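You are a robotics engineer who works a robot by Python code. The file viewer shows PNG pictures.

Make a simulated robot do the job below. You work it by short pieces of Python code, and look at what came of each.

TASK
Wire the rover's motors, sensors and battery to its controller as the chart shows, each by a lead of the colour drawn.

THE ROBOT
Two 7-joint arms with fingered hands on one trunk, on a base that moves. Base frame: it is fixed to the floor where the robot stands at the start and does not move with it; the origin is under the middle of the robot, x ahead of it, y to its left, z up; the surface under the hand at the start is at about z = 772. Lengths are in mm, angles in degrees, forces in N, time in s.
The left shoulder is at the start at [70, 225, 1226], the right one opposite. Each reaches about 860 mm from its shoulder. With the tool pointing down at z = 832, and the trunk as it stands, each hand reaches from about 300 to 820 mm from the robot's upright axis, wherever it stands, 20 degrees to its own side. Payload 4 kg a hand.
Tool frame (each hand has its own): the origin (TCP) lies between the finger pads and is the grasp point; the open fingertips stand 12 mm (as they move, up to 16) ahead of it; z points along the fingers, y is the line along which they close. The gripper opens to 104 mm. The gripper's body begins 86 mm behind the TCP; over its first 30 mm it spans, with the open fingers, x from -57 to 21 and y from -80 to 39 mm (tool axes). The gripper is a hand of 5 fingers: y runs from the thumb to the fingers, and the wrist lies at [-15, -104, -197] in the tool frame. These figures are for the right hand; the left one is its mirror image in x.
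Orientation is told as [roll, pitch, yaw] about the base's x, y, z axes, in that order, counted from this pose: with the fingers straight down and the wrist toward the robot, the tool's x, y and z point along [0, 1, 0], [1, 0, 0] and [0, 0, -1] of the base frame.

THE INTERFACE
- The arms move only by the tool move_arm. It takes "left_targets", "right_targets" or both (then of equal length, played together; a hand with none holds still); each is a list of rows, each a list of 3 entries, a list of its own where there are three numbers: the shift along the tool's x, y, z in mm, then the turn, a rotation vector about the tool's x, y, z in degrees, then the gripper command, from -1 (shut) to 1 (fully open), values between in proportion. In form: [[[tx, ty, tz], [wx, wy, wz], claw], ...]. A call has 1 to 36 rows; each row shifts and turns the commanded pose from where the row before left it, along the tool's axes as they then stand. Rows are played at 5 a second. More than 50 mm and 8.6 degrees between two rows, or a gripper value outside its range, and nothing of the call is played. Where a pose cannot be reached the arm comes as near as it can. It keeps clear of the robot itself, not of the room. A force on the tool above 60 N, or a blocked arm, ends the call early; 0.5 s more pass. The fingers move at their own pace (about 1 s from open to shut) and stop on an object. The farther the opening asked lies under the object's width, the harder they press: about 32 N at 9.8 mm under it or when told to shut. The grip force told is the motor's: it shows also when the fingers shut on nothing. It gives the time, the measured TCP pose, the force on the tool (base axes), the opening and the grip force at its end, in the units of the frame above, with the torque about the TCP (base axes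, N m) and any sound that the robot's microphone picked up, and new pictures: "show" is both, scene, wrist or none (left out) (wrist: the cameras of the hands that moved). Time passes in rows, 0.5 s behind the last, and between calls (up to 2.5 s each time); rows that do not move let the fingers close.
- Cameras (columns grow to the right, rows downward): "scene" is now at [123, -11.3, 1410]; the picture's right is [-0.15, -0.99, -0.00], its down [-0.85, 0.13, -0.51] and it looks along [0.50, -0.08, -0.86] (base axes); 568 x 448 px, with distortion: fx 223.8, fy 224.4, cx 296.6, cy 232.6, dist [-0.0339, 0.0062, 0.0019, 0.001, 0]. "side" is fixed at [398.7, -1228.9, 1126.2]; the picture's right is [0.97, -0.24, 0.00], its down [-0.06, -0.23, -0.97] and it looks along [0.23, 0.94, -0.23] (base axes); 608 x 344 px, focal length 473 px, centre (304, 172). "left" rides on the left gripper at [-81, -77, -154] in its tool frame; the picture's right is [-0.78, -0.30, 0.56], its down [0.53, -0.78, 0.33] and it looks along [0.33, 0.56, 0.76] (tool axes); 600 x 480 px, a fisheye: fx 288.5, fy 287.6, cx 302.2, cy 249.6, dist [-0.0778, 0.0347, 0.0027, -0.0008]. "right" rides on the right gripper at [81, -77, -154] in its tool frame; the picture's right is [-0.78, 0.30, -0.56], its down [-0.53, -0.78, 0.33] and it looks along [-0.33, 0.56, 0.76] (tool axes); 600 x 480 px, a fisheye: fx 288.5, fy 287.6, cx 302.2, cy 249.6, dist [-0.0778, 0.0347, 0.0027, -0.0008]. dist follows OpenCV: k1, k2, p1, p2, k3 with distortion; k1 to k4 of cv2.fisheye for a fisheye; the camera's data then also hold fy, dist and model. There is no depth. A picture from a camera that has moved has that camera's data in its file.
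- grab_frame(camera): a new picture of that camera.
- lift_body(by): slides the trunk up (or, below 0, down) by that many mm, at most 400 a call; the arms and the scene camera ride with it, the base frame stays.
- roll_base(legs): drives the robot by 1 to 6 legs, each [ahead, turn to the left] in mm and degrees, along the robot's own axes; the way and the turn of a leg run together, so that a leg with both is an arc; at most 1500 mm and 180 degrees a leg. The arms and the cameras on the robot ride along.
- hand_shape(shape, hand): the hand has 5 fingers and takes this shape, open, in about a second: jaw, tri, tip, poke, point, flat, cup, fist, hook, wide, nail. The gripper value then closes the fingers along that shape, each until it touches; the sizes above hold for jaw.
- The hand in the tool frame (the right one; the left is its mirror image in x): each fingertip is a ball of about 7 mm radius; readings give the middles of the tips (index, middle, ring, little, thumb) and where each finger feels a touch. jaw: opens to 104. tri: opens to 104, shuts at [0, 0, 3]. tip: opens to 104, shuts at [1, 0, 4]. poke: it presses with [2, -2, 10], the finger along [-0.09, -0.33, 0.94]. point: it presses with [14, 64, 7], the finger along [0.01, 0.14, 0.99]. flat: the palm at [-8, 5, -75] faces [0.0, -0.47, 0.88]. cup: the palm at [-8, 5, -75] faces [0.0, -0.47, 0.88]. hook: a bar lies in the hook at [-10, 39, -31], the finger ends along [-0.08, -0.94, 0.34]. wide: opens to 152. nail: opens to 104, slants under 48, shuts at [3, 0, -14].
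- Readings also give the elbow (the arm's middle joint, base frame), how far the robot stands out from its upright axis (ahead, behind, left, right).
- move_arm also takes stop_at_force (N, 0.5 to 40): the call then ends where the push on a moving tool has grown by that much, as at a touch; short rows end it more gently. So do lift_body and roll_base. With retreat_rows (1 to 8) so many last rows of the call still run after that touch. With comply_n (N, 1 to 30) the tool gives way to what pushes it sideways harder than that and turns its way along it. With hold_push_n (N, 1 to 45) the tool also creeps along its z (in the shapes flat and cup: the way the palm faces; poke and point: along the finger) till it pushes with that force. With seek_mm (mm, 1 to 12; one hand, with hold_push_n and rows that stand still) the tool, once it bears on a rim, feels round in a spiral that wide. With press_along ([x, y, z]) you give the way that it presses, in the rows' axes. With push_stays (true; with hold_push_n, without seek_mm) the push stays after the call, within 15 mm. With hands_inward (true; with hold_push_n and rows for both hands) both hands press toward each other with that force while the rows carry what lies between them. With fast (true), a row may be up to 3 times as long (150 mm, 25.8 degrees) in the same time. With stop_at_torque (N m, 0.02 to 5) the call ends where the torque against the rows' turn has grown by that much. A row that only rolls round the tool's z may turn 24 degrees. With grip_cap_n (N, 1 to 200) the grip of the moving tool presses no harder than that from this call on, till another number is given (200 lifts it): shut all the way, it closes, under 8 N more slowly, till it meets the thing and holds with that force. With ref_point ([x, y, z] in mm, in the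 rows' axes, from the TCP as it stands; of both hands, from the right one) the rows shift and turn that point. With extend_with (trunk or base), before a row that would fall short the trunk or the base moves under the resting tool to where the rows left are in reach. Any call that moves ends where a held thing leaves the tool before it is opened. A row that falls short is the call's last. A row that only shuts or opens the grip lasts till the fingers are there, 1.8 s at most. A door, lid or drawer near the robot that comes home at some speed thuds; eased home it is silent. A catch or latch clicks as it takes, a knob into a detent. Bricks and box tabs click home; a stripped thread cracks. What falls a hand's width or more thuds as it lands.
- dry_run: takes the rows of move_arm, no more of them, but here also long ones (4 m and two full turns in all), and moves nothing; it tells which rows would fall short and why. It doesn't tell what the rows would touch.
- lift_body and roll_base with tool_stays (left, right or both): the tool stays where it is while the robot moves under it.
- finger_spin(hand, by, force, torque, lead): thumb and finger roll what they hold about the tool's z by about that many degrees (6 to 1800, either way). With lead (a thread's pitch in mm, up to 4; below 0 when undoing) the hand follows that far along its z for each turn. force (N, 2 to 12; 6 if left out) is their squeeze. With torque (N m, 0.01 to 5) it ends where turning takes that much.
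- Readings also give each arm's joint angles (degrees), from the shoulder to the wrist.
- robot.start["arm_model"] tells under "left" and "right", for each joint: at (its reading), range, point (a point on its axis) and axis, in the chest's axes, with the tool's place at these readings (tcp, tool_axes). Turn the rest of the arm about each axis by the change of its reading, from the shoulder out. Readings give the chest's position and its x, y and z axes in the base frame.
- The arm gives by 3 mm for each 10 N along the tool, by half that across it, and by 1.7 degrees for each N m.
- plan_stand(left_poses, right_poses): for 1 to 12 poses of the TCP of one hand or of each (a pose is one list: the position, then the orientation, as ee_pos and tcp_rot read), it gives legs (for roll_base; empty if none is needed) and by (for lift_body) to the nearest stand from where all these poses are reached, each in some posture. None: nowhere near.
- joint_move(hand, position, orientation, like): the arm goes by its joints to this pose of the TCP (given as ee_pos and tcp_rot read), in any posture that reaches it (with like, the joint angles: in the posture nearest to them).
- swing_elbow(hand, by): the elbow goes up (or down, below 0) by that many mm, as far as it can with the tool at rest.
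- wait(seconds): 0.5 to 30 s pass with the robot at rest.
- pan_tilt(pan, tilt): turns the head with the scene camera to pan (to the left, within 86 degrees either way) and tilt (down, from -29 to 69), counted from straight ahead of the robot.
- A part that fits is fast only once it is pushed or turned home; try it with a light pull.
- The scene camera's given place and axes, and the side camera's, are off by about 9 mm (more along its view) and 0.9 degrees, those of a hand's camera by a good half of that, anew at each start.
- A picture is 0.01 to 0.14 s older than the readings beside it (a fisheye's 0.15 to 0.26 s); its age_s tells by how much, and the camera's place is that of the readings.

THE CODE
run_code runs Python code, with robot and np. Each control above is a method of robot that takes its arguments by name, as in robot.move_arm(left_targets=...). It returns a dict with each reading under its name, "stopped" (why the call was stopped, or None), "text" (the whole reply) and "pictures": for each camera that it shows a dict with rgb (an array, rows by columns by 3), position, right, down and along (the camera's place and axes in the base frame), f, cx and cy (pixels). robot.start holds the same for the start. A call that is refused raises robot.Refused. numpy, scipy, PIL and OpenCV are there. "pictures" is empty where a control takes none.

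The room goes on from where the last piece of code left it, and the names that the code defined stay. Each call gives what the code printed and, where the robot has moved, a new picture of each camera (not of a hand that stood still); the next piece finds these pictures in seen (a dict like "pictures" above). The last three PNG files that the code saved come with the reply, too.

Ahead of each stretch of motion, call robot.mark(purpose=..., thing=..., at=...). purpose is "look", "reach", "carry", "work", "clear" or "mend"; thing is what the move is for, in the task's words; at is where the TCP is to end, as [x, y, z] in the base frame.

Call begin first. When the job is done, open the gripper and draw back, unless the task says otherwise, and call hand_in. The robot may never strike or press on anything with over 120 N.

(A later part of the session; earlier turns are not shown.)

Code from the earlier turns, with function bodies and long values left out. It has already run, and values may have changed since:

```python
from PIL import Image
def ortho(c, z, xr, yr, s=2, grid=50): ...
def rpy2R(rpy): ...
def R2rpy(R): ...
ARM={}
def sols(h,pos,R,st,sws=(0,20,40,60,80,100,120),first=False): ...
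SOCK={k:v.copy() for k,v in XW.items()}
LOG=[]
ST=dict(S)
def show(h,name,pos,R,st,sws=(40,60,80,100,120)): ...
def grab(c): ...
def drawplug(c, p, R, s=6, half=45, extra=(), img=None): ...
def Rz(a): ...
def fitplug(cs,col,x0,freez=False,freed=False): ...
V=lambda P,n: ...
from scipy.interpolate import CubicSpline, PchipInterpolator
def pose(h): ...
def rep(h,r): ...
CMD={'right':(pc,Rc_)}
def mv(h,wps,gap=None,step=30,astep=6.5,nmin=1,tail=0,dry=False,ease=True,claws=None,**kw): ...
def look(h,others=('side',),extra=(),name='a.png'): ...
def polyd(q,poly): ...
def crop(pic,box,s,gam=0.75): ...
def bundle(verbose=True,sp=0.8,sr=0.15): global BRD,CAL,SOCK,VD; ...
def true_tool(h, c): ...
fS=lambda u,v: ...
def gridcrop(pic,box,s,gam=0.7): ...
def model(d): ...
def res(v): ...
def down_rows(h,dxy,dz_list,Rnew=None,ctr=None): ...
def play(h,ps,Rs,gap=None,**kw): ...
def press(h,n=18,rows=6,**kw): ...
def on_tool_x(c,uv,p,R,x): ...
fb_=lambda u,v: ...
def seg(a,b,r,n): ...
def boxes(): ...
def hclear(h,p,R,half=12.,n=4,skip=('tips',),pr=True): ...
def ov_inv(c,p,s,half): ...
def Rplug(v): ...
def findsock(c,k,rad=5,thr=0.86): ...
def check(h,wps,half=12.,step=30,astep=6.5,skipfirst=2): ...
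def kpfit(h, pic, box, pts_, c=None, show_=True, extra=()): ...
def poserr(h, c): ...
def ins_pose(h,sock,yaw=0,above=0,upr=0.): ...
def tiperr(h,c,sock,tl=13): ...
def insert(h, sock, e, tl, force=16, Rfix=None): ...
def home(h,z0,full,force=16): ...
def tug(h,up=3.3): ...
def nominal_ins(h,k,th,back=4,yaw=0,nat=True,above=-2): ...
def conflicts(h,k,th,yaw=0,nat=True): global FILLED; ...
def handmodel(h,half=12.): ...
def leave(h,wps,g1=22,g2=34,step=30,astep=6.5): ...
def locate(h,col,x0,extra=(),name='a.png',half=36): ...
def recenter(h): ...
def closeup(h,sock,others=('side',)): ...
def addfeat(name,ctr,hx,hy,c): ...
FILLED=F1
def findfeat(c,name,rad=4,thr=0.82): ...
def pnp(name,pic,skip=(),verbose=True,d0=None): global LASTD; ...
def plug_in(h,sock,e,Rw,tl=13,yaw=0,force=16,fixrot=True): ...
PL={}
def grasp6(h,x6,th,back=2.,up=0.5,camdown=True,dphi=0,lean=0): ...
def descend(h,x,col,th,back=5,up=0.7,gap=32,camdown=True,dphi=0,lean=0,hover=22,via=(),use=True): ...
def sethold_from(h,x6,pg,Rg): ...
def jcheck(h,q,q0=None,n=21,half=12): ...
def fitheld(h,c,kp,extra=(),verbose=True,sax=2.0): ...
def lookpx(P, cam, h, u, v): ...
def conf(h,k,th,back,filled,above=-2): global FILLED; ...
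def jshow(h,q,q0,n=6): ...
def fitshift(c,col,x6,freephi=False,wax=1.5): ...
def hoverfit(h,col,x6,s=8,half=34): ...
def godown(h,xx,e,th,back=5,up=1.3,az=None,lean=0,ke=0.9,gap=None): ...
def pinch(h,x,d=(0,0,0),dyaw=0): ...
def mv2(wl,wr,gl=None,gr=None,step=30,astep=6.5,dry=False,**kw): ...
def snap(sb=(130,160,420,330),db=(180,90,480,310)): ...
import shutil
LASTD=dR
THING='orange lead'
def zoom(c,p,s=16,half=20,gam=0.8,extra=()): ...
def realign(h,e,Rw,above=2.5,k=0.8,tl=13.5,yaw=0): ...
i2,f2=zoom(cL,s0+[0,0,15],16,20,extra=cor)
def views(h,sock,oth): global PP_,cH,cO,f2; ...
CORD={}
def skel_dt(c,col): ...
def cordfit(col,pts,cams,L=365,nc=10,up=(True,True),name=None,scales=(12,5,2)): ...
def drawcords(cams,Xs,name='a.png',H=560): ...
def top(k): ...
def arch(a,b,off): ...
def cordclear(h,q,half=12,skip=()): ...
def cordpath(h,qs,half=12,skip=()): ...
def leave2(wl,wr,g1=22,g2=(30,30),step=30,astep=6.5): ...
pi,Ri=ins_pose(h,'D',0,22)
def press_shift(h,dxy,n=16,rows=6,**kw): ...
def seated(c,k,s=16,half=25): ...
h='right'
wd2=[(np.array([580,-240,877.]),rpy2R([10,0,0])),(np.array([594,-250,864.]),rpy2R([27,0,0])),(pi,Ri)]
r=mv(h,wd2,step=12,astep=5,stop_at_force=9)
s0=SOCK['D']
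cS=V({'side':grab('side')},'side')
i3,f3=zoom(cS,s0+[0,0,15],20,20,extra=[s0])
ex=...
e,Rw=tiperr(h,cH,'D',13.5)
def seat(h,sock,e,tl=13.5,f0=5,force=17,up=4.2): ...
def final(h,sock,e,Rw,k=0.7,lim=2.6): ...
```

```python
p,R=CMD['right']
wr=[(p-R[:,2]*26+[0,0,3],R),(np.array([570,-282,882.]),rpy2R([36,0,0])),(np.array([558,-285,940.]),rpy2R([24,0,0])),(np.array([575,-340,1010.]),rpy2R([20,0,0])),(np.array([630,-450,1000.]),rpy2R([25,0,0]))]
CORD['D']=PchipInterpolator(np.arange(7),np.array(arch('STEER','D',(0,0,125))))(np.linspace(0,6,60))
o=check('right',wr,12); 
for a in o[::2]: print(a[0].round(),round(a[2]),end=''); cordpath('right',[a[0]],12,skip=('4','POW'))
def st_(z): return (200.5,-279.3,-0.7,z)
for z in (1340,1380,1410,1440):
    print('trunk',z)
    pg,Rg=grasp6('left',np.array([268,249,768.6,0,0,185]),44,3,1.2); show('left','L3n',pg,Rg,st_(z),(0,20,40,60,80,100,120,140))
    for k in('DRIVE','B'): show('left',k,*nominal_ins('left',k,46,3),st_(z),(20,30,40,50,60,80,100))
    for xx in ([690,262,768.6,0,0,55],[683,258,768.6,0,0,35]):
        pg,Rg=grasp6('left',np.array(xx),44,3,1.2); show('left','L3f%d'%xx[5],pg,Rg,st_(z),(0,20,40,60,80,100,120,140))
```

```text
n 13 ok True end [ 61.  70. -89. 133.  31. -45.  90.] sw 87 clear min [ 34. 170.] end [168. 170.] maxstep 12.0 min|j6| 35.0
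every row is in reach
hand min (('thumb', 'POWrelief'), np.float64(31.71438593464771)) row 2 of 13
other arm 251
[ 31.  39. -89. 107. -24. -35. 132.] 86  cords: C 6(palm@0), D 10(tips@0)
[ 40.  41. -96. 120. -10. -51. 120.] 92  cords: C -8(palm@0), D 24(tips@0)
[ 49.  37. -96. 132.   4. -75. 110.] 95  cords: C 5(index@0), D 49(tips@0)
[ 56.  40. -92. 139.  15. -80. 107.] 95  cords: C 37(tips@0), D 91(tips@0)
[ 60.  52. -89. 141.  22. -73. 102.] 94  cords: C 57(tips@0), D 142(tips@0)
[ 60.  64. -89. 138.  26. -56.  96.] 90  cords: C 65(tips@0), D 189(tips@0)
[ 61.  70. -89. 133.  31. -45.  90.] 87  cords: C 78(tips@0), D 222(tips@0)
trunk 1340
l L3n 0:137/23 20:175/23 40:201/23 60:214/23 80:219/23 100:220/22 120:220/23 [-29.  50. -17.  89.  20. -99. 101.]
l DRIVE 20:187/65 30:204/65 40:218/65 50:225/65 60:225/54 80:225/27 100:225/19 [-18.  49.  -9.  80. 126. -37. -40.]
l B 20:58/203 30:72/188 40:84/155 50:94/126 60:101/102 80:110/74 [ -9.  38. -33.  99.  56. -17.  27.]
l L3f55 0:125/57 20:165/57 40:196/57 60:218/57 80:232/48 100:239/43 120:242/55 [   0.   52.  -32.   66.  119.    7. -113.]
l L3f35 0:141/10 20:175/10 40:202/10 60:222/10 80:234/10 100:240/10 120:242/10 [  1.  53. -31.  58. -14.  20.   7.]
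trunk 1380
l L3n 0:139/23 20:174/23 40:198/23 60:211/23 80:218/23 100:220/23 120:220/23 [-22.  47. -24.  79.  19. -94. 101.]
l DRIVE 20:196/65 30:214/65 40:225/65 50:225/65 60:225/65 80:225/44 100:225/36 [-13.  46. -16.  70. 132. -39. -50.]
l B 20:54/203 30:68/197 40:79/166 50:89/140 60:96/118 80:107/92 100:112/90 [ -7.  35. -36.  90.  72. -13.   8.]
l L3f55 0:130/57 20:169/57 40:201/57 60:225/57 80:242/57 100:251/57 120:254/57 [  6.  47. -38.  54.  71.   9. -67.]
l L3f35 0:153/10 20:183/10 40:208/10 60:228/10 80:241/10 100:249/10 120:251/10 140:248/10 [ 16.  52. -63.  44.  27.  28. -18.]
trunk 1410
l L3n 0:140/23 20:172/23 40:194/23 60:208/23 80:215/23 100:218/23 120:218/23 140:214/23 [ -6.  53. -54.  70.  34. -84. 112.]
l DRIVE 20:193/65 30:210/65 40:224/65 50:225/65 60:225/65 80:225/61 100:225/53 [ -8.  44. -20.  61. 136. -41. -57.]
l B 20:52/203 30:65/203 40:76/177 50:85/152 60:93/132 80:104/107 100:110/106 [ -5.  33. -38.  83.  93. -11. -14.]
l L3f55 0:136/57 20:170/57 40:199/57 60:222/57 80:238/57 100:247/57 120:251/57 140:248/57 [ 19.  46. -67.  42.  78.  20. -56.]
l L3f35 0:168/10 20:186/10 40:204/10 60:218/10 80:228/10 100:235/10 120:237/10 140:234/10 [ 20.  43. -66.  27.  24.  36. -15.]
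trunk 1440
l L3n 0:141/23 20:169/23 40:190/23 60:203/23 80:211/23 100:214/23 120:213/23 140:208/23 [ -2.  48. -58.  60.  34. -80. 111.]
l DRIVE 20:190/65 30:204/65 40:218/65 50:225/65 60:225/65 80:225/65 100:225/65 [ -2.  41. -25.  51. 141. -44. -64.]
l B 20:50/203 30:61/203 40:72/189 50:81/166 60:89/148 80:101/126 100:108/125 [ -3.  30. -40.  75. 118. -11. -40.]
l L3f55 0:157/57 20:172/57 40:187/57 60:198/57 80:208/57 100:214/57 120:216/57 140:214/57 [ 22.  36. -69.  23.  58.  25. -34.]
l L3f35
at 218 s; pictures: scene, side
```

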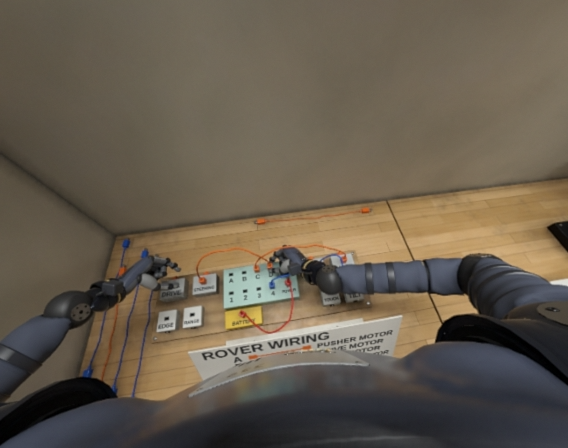

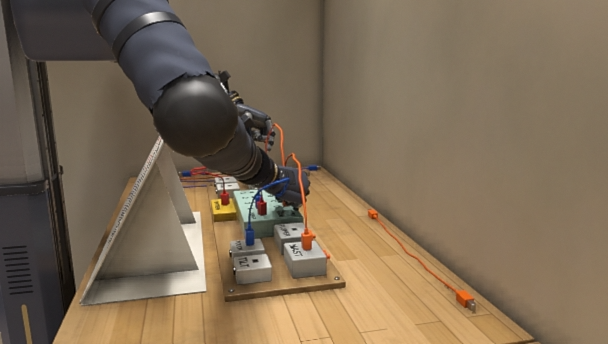

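```python
wr[-1]=(np.array([620,-460,1010.]),rpy2R([25,0,0]))
robot.mark(purpose='clear',thing=THING,at=wr[-1][0].tolist())
r=leave('right',wr,g1=22,g2=28,step=24,astep=6)
print(ARM['left'].keys()); print([j['range'] for j in robot.start['arm_model']['left']['joints']] if 'joints' in robot.start['arm_model']['left'] else robot.start['arm_model']['left'])
P=snap()
```

```text
t 223.2 stop: None | pos [ 621.5 -461.6 1011.3] rpy [25.2  0.   0.1] F [-0.1, 0.2, 0.4] gap 28.1 0.1
   q [60.4, 74.1, -87.1, 134.7, 33.4, -43.9, 87.6] sw 86 clear 168/180 chest z 1308.9
    right joints allow a turn about the tool's z of : [110.0, -20.0]
    heard : pop
dict_keys(['at', 'rng', 'pt', 'ax', 'tcp', 'R'])
{'at': [31.48, -1.13, -15.65, 118.11, -2.8, -113.08, 14.39], 'range': [[-66.0, 170.0], [-23.0, 147.0], [-147.0, 147.0], [2.0, 144.0], [-164.0, 164.0], [-115.0, 115.0], [-172.0, 172.0]], 'point': [[69.8, 155.1, 0.1], [69.8, 225.1, 0.1], [121.5, 223.1, -84.3], [258.5, 213.2, -271.1], [322.6, 187.6, -197.1], [422.9, 139.4, -18.1], [456.0, 139.4, -62.0]], 'axis': [[0.0, -1.0, 0.0001], [0.8528, 0.0, 0.5223], [-0.5222, 0.0198, 0.8526], [-0.24, -0.9627, -0.1247], [-0.4757, 0.2286, -0.8494], [-0.1985, -0.9686, -0.1495], [-0.6019, 0.0, 0.7986]], 'slides': [False, False, False, False, False, False, False], 'tcp': [527.3, 124.4, -215.3], 'tool_axes': [[0.0, 1.0, 0.0], [1.0, 0.0, 0.0001], [0.0001, 0.0, -1.0]]}
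at 223 s; pictures: scene, right, side, a.png, b.png, c.png
```

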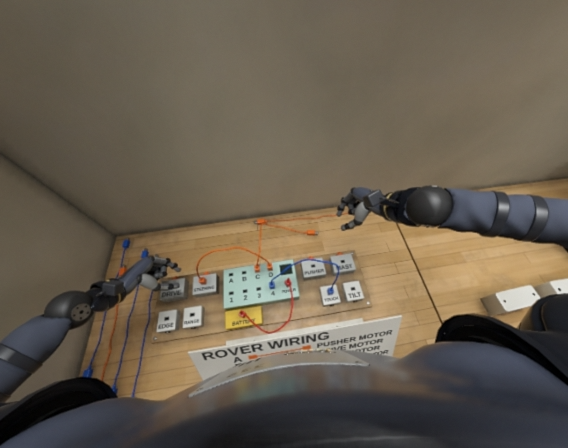

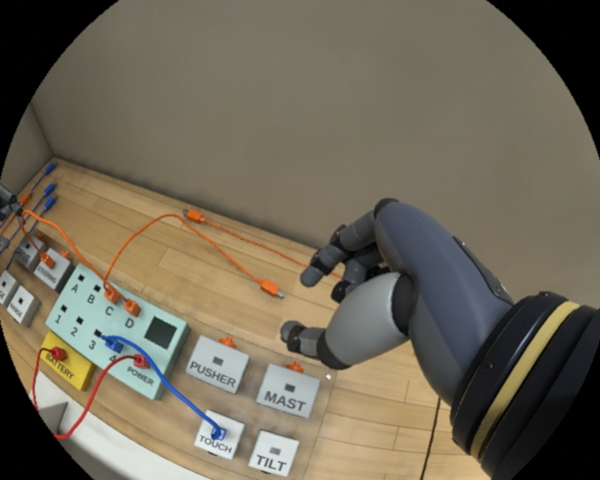

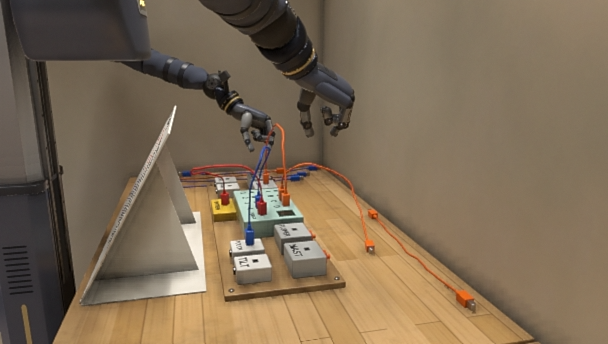

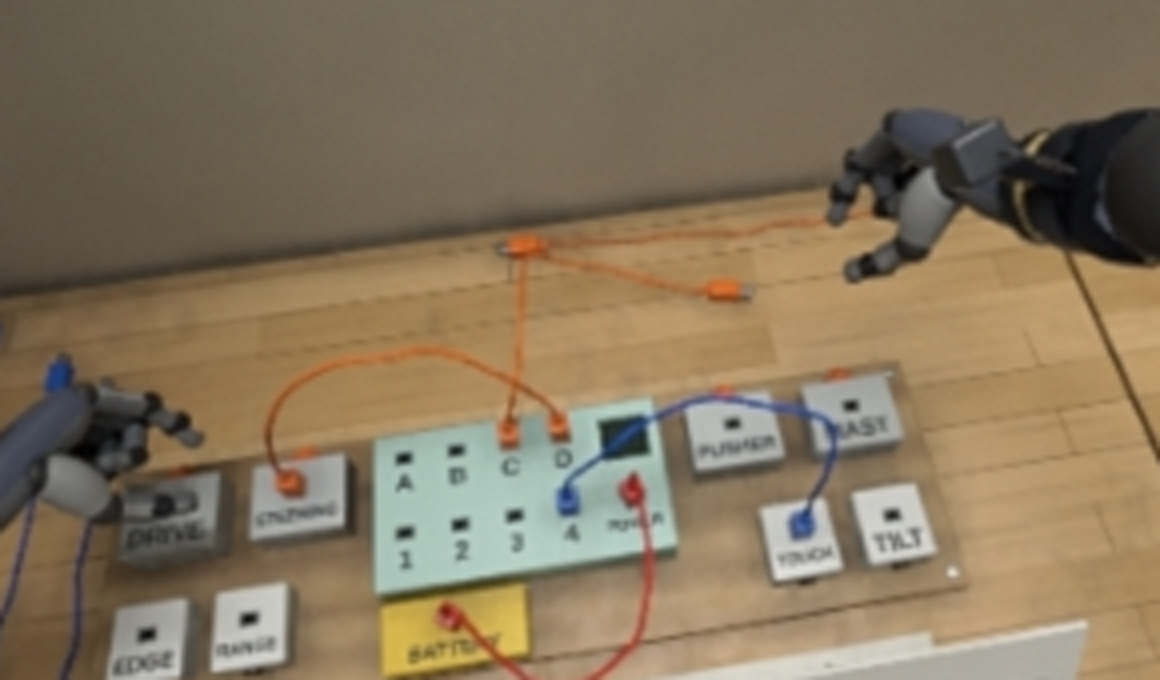

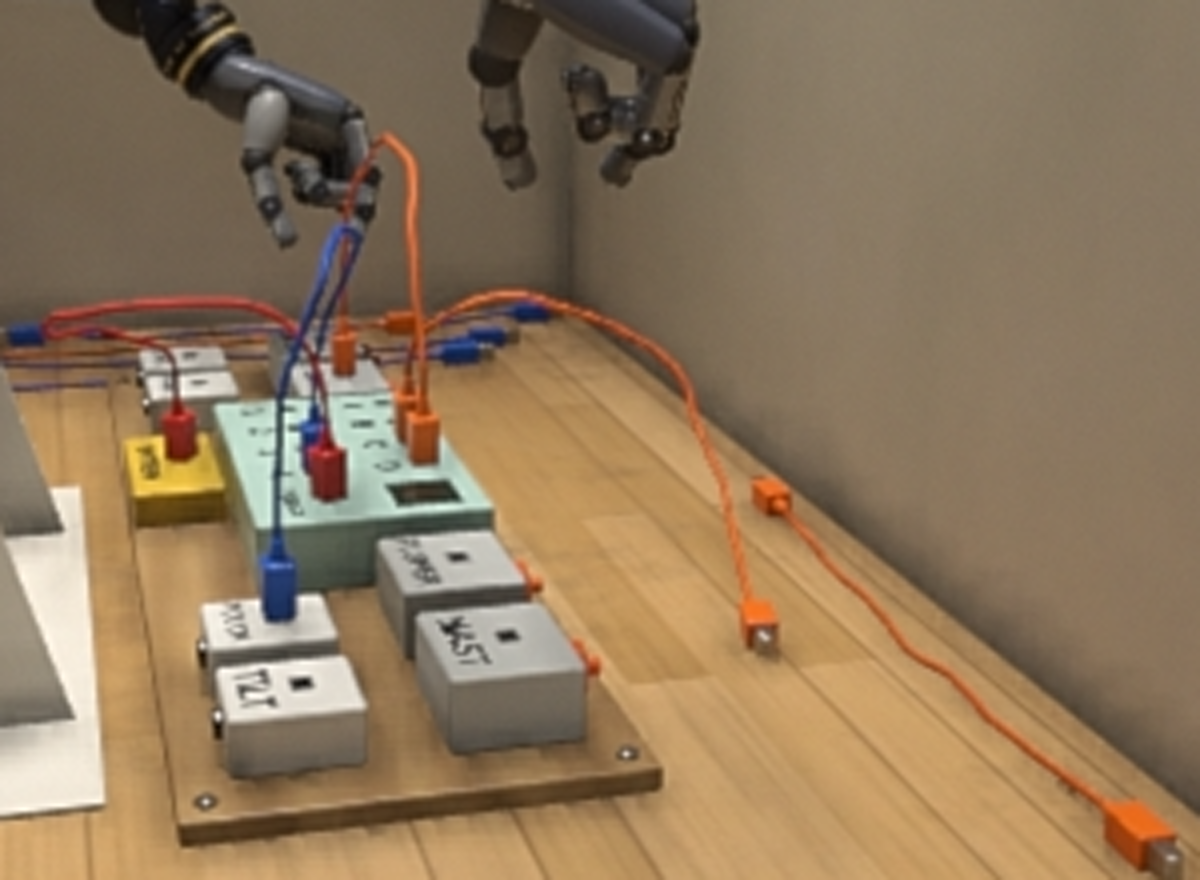

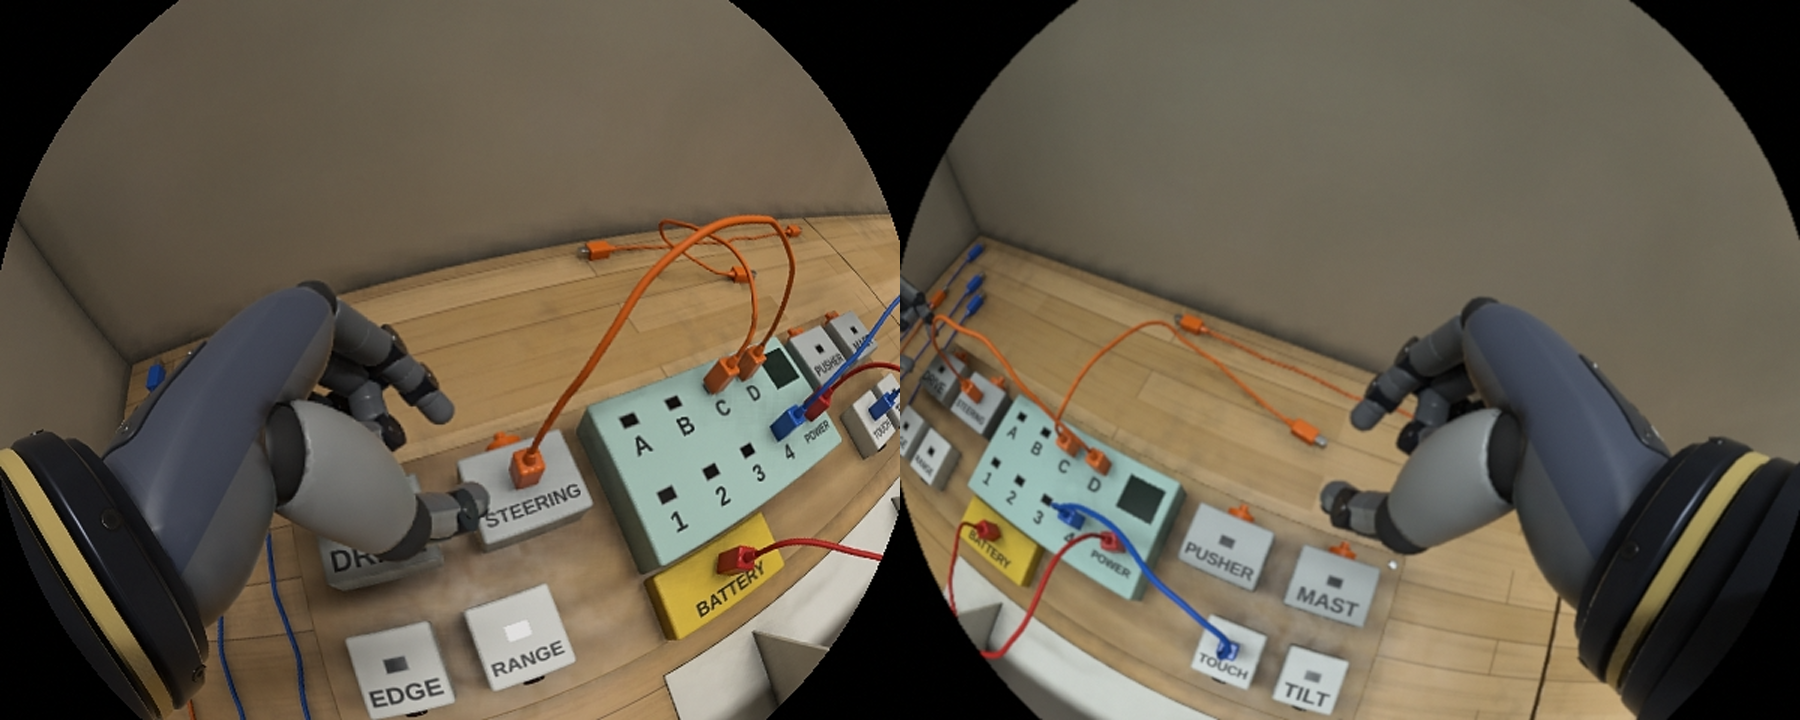

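```python
FILLED.discard('MAST'); cL=pnp('left',P['left']); cR=pnp('right',P['right']); cS=V(P,'side')
Image.fromarray(np.vstack([np.hstack([seated(cc,k,9,19) for k in('C','D','STEER','4','TOUCH')]) for cc in(cL,cR,cS)])).save('a.png')
x,d,e=fitplug([cL,cR,cS],'orange',[745,-420,768.6,-100]); print(x,e); PL['Cm']=x
Image.fromarray(np.hstack([drawplug(cc,x[:3],Rz(x[3]),9,25)[1] for cc in(cL,cR,cS)])).save('b.png')
cams=[cL,cR,cS,V(P,'scene')]
X1=cordfit('orange',[top('C'),[600,-211,875],[660,-225,900],[740,-250,870],[752,-320,810],x[:3]-Rz(x[3])[:,0]*24],cams,name='C',up=(True,False))
X2=cordfit('orange',arch('STEER','D',(0,0,125)),cams,name='D'); X3=cordfit('blue',arch('4','TOUCH',(25,0,105)),cams,name='4')
drawcords(cams,[X1,X2,X3],'c.png')
```

```text
pnp left 28 ['A', 'B', '1', '2', '3', 'PUSH', 'MAST', 'EDGE'] [-0.3  -1.73 -0.14 -0.13  0.17 -0.04] res med 0.07 max 0.28
pnp right 31 ['A', 'B', '1', '2', '3', 'DRIVE', 'PUSH', 'MAST', 'RANGE', 'TILT'] [-0.52  0.59  0.25 -0.07  0.08  0.08] res med 0.05 max 0.23
[ 731.65 -415.28  768.6  -104.03] 0.18810798
len 371 [[596, -210, 850], [603, -224, 879], [635, -233, 897], [677, -239, 896], [710, -240, 880], [736, -242, 863], [751, -256, 841], [753, -286, 814], [750, -326, 791], [741, -363, 776]]
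len 391 [[586, -41, 846], [586, -42, 844], [586, -48, 887], [589, -66, 931], [598, -97, 964], [603, -143, 976], [602, -191, 963], [598, -222, 933], [596, -235, 905], [595, -245, 875]]
len 358 [[536, -252, 850], [536, -260, 882], [537, -277, 910], [540, -298, 932], [546, -328, 943], [538, -365, 946], [523, -405, 952], [513, -434, 949], [501, -433, 911], [494, -426, 867]]
at 223 s; pictures: a.png, b.png, c.png
```

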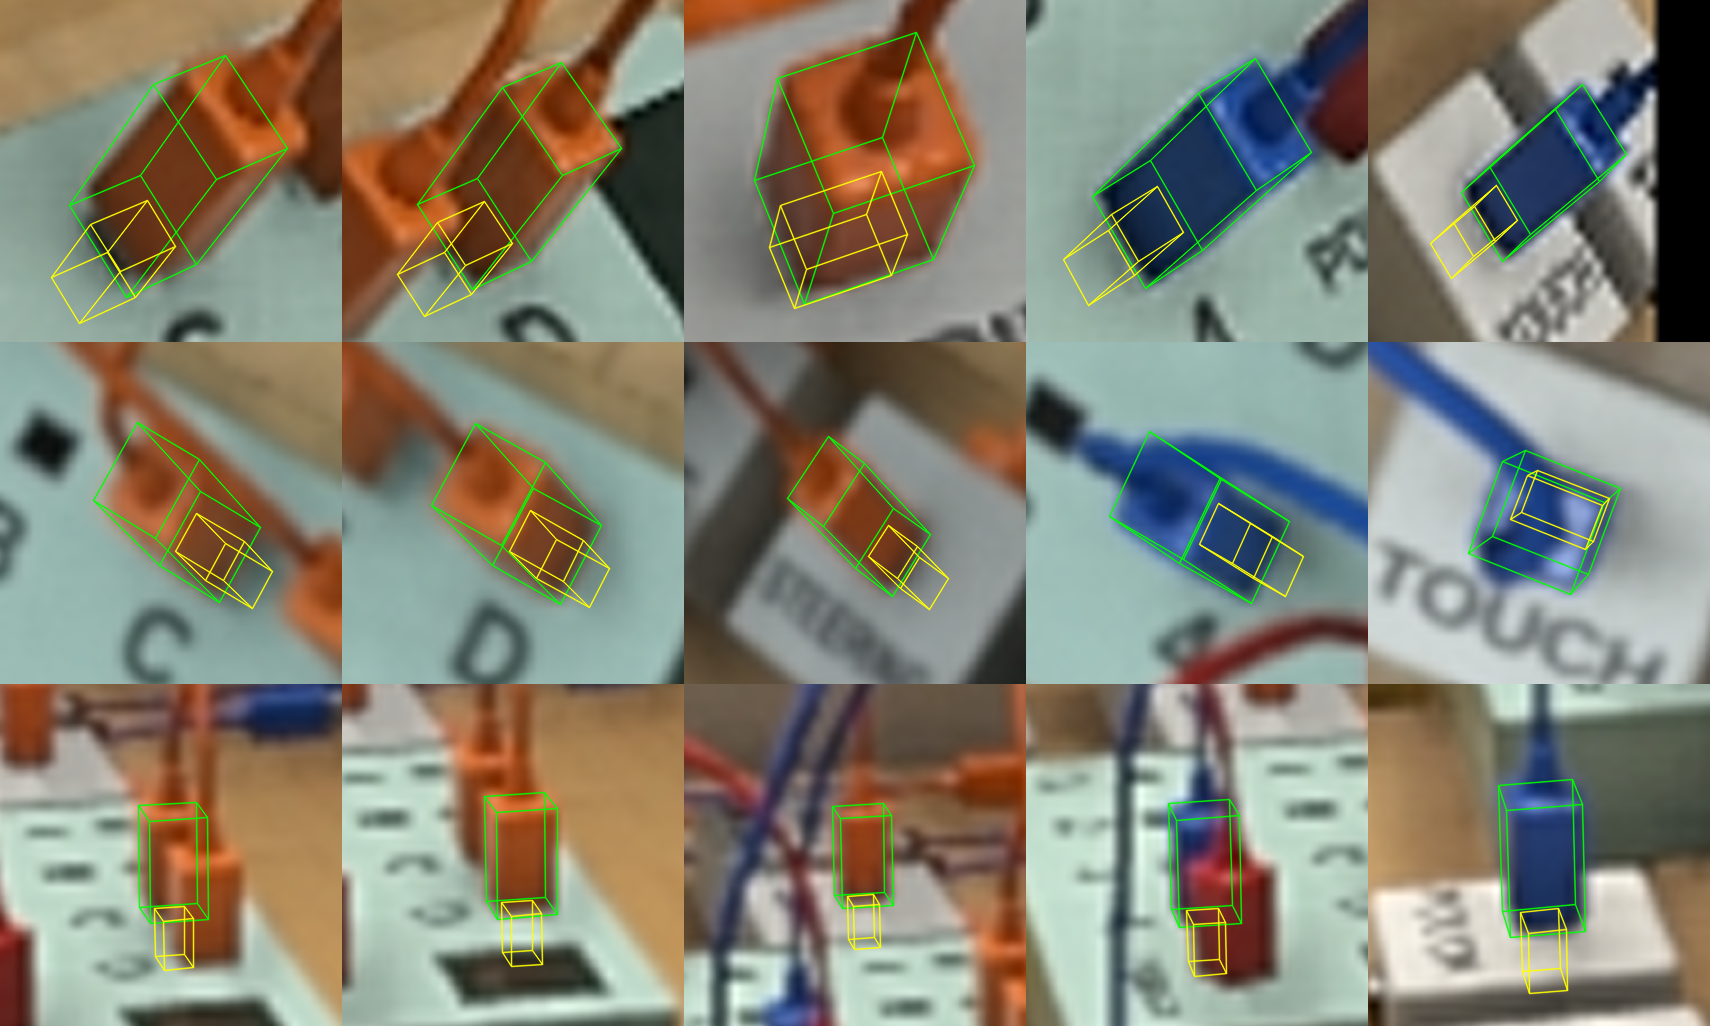

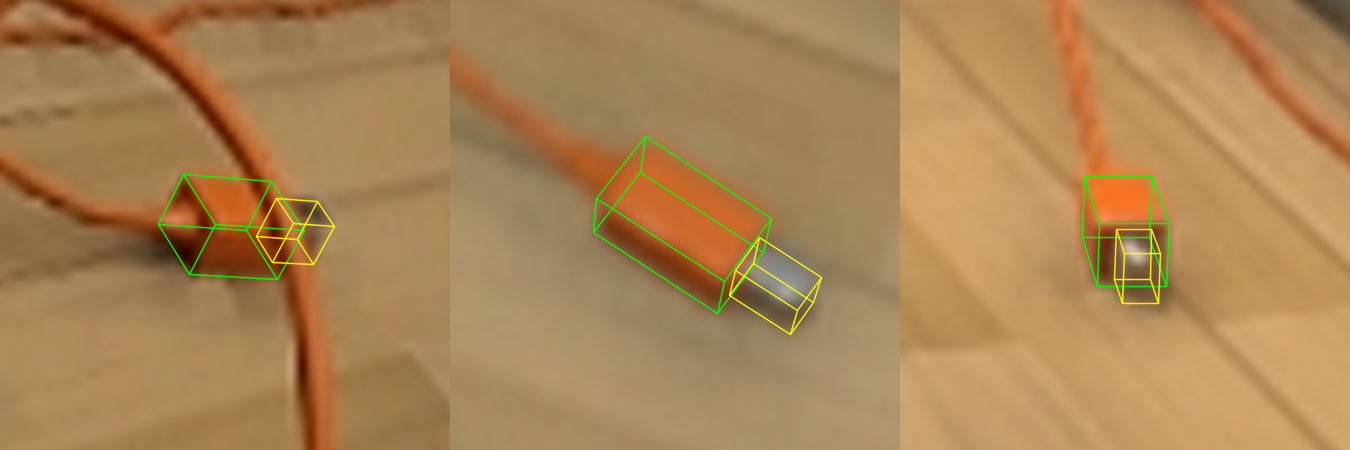

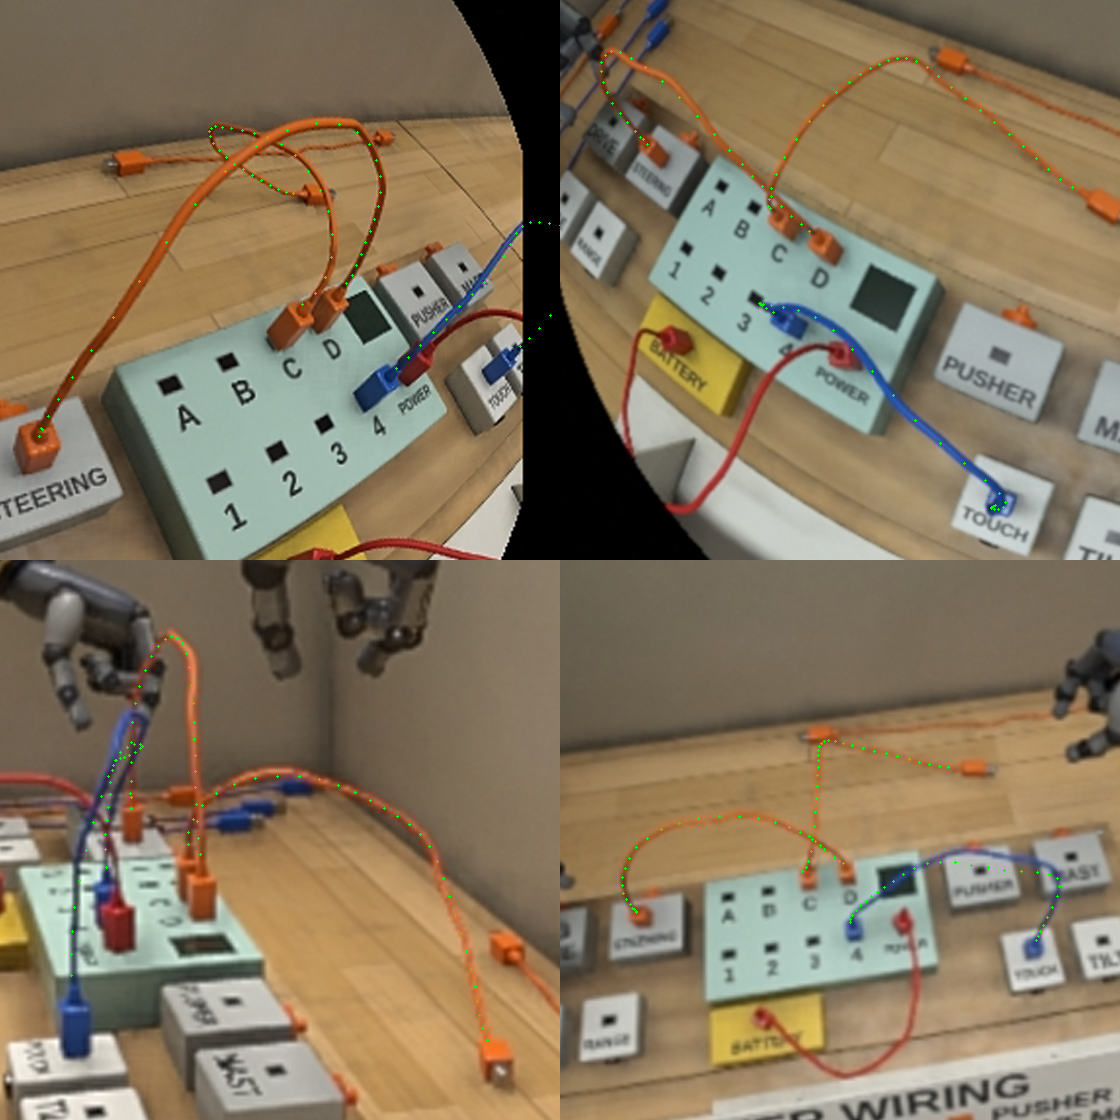

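```python
for z in (1270,1290,1309):
    print('trunk',z)
    pg,Rg=grasp6('left',np.array([268,249,768.6,0,0,183]),44,3,1.2)
    for dz in (0,40):
        o=sols('left',pg+[0,0,dz],Rg,st_(z),(20,40,60,80,100)); print('  L3n',dz,[(sw,int(q[5]),int(w_)) for sw,q,c_,w_ in o])
    for xx,ln in (([811.8,-234,768.6,0,0,86],9),([800,-280,768.6,0,0,80],3),([790,-250,768.6,0,0,75],0)):
        pg,Rg=grasp6('left',np.array(xx),47,4,1.2,True,0,ln); show('left','O3l',pg,Rg,st_(z),(40,60,80,100,120)); 
        if z==1309: hclear('left',pg,Rg,14)
cL=pnp('left',P['left']); Image.fromarray(ortho(V(P,'scene'),765,(230,850),(60,330),s=2)).save('a.png')
```

```text
trunk 1270
  L3n 0 [(20, -108, 25), (40, -109, 25), (60, -106, 25), (80, -98, 16), (100, -88, 1)]
  L3n 40 [(20, -113, 25), (60, -110, 25), (80, -102, 9), (100, -90, -5)]
l O3l 40:15/1 60:28/1 80:44/1 100:60/1 120:74/1 [ 45. -15. -80.  30. -19. -77.  60.]
l O3l 60:32/14 80:45/14 100:60/14 120:73/14 [ 50. -20. -98.  26.   2. -75.  57.]
l O3l 40:-16/23 60:7/23 80:36/23 100:64/23 120:89/23 [ 43.  -7. -80.  48. -15. -79.  45.]
trunk 1290
  L3n 0 [(20, -105, 25), (40, -107, 25), (60, -104, 25), (80, -97, 21), (100, -86, 6)]
  L3n 40 [(20, -110, 25), (40, -112, 25), (60, -108, 25), (80, -100, 12), (100, -89, -2)]
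l O3l  
l O3l  
l O3l 40:-1/23 60:21/23 80:46/23 100:72/23 120:95/23 [ 42.  -9. -81.  42. -16. -75.  48.]
trunk 1309
  L3n 0 [(20, -103, 25), (40, -105, 25), (60, -102, 25), (80, -95, 25), (100, -85, 11)]
  L3n 40 [(20, -108, 25), (40, -110, 25), (60, -106, 25), (80, -98, 16), (100, -88, 1)]
l O3l  
middle/wallB 0, index/wallB 3, thumb/table 4, ring/wallB 8
l O3l  
thumb/table 5, index/table 9, middle/wallB 11, index/wallB 16
l O3l 40:16/23 60:36/23 80:56/23 100:78/23 120:98/23 [ 42. -12. -81.  34. -17. -71.  50.]
thumb/table 6, index/table 8, cam/PUSHknob 20, middle/wallB 22
pnp left 28 ['A', 'B', '1', '2', '3', 'PUSH', 'MAST', 'EDGE'] [-0.3  -1.73 -0.14 -0.13  0.17 -0.04] res med 0.07 max 0.28
at 223 s; pictures: a.png
```

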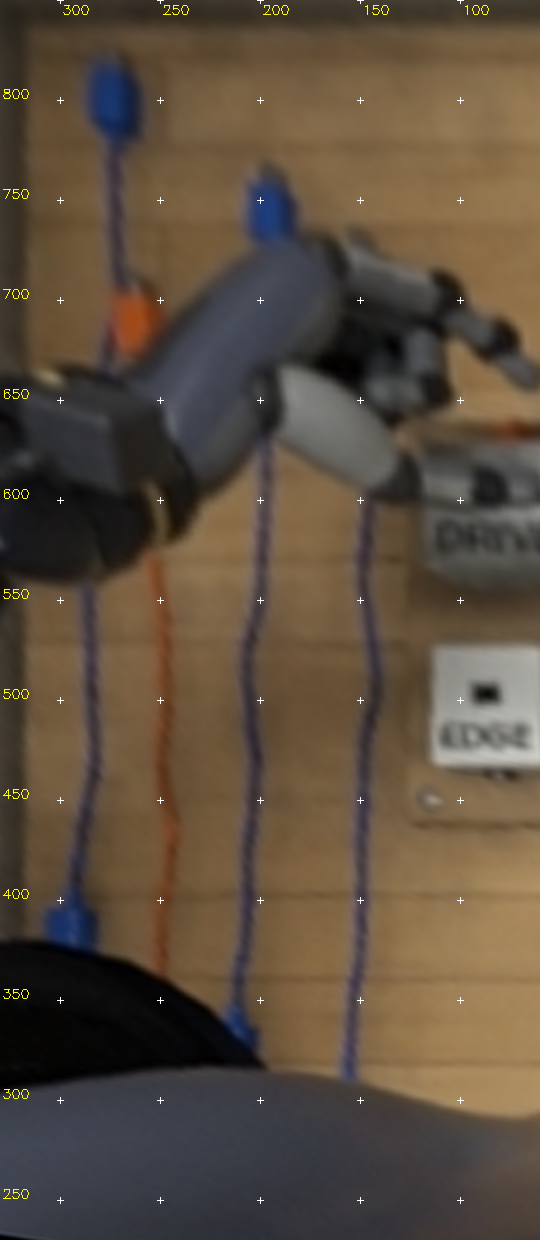

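```python
h='left'; x6=np.array([268,249,768.6,0,0,183.]); pg,Rg=grasp6(h,x6,44,3,1.2); print(pg,R2rpy(Rg))
wps=[(np.array([500,90,915.]),rpy2R([-12,0,30])),(np.array([370,200,880.]),rpy2R([18,0,72])),(pg+[12,-5,50],rpy2R([40,0,91])),(pg+[0,0,24],Rg)]
o=check(h,wps,15)
for q,ok,sw,cl in o[::2]: print(q.round(),ok,round(sw),np.round(cl))
```

```text
[273.14 249.27 772.45] [44.  0. 93.]
n 20 ok True end [ -36.   26.   16.  102.  -12. -107.   69.] sw 23 clear min [118.  26.] end [182.  26.] maxstep 11.0 min|j6| 27.0
every row is in reach
hand min (('thumb', 'table'), np.float64(30.531512033643935)) row 19 of 20
other arm 425
[-38.  60.   4. 119.  61. -27.  31.] True 58 [149.  35.]
[-47.  49.  16. 128.  41. -39.  44.] True 48 [136.  67.]
[-51.  39.  21. 135.  26. -50.  51.] True 40 [124. 105.]
[-52.  33.  23. 139.  15. -60.  55.] True 34 [120. 135.]
[-51.  29.  23. 139.   8. -72.  59.] True 31 [127. 122.]
[-50.  27.  23. 138.   1. -82.  63.] True 28 [140. 102.]
[-48.  25.  22. 135.  -5. -91.  66.] True 26 [142.  85.]
[-45.  25.  21. 129.  -9. -99.  67.] True 25 [150.  68.]
[ -42.   26.   20.  119.  -10. -105.   67.] True 24 [169.  48.]
[ -37.   26.   18.  105.  -11. -108.   68.] True 23 [182.  29.]
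at 223 s; pictures: scene, side
```

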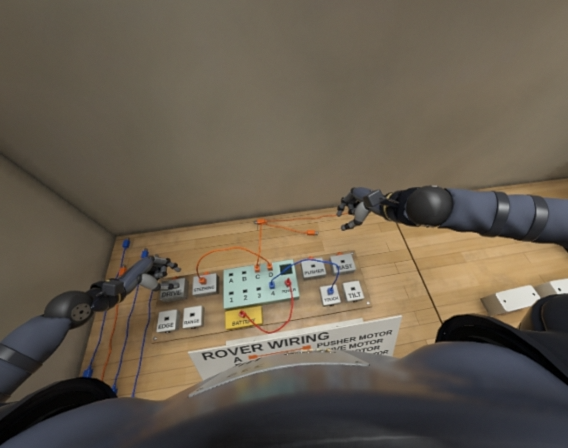

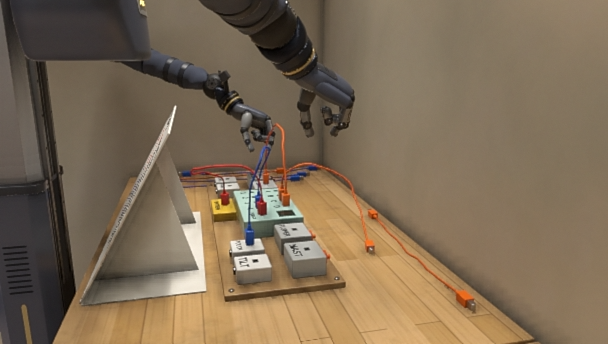

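```python
robot.mark(purpose='reach',thing=THING,at=pg.tolist())
r=mv(h,wps[:3],gap=30,grip_cap_n=12)
x,c=locate(h,'orange',[268,249,768.6,183])
```

```text
t 227.4 stop: None | pos [288.9 246.9 820.6] rpy [39.7 -0.3 90.8] F [-0.7, 0.0, -0.1] gap 29.4 0.1
   q [-37.8, 24.3, 19.7, 109.3, -12.6, -107.1, 66.6] sw 21 clear 178/31 chest z 1308.6
    left joints allow a turn about the tool's z of : [260.0, -160.0]
pnp left 0 [] [0. 0. 0. 0. 0. 0.] 
plug [271.93 247.13 768.6  180.07] fit 0.18
at 227 s; pictures: scene, left, side, a.png
```

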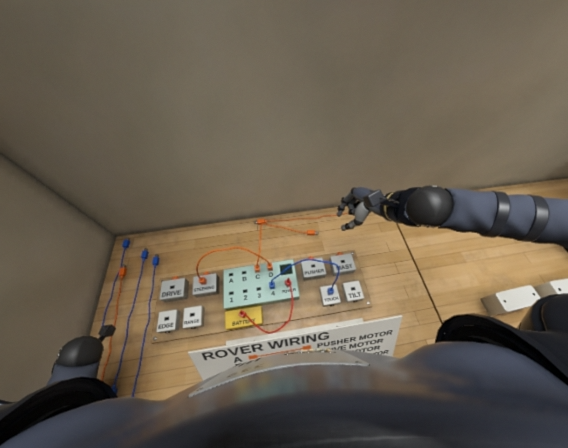

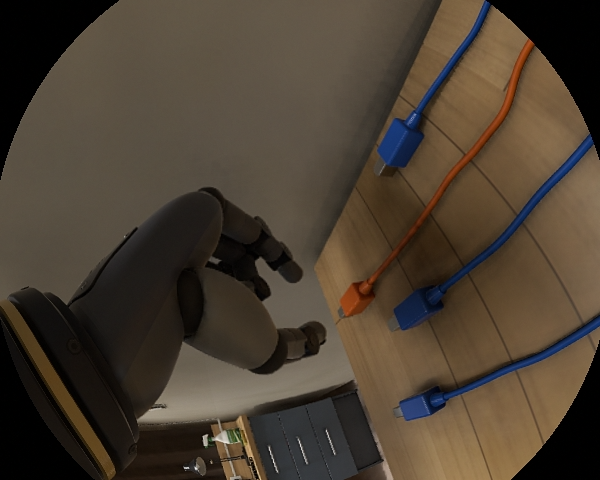

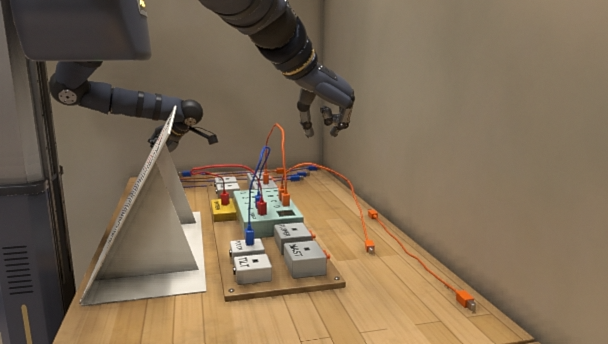

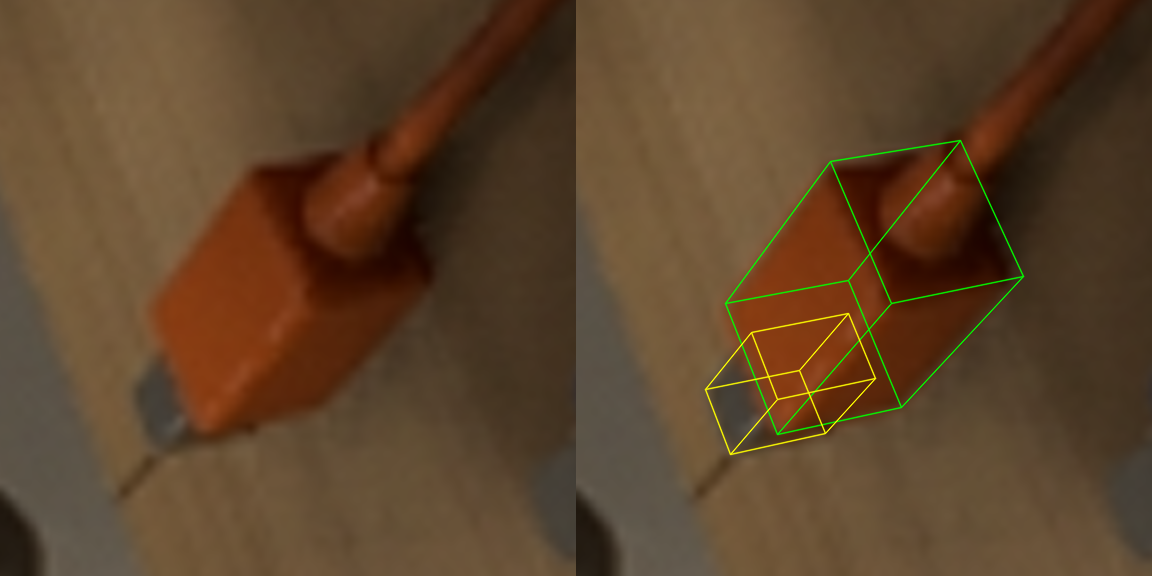

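```python
x6=np.array([270,248,768.6,0,0,180.]); pg,Rg=grasp6(h,x6,44,3,1.2)
r=mv(h,[(pg+[0,0,22],Rg)],step=18); xx,e,c=hoverfit(h,'orange',x6); shutil.copy('a.png','b.png')
if np.linalg.norm(xx[:3]-x6[:3])<5:
    x,d,r=godown(h,xx,e,44,back=3.5,up=1.3,ke=0.6)
```

```text
t 228.4 stop: None | pos [277.5 249.7 792. ] rpy [43.5 -0.5 89.9] F [0.4, -0.4, 0.4] gap 29.4 0.1
   q [-35.6, 24.3, 16.3, 102.0, -14.7, -104.6, 66.9] sw 22 clear 175/28 chest z 1308.6
    left joints allow a turn about the tool's z of : [260.0, -150.0]
seen shift [-0.42 -1.75 -0.53  0.37] fit 0.06 servo err [ 2.33  1.71 -2.42]
t 230.0 stop: None | pos [276.7 249.1 771.9] rpy [43.9 -0.6 89.9] F [-0.8, 0.4, 1.2] gap 29.4 0.0
   q [-34.1, 24.1, 14.1, 97.9, -15.2, -102.5, 68.8] sw 22 clear 171/31 chest z 1308.7
    left joints allow a turn about the tool's z of : [250.0, -140.0]
now: shift [ 1.13  1.35 -0.87] fit 0.10 still to go [-0.35 -1.44 -0.79]
at 230 s; pictures: scene, left, side, b.png, a.png
```

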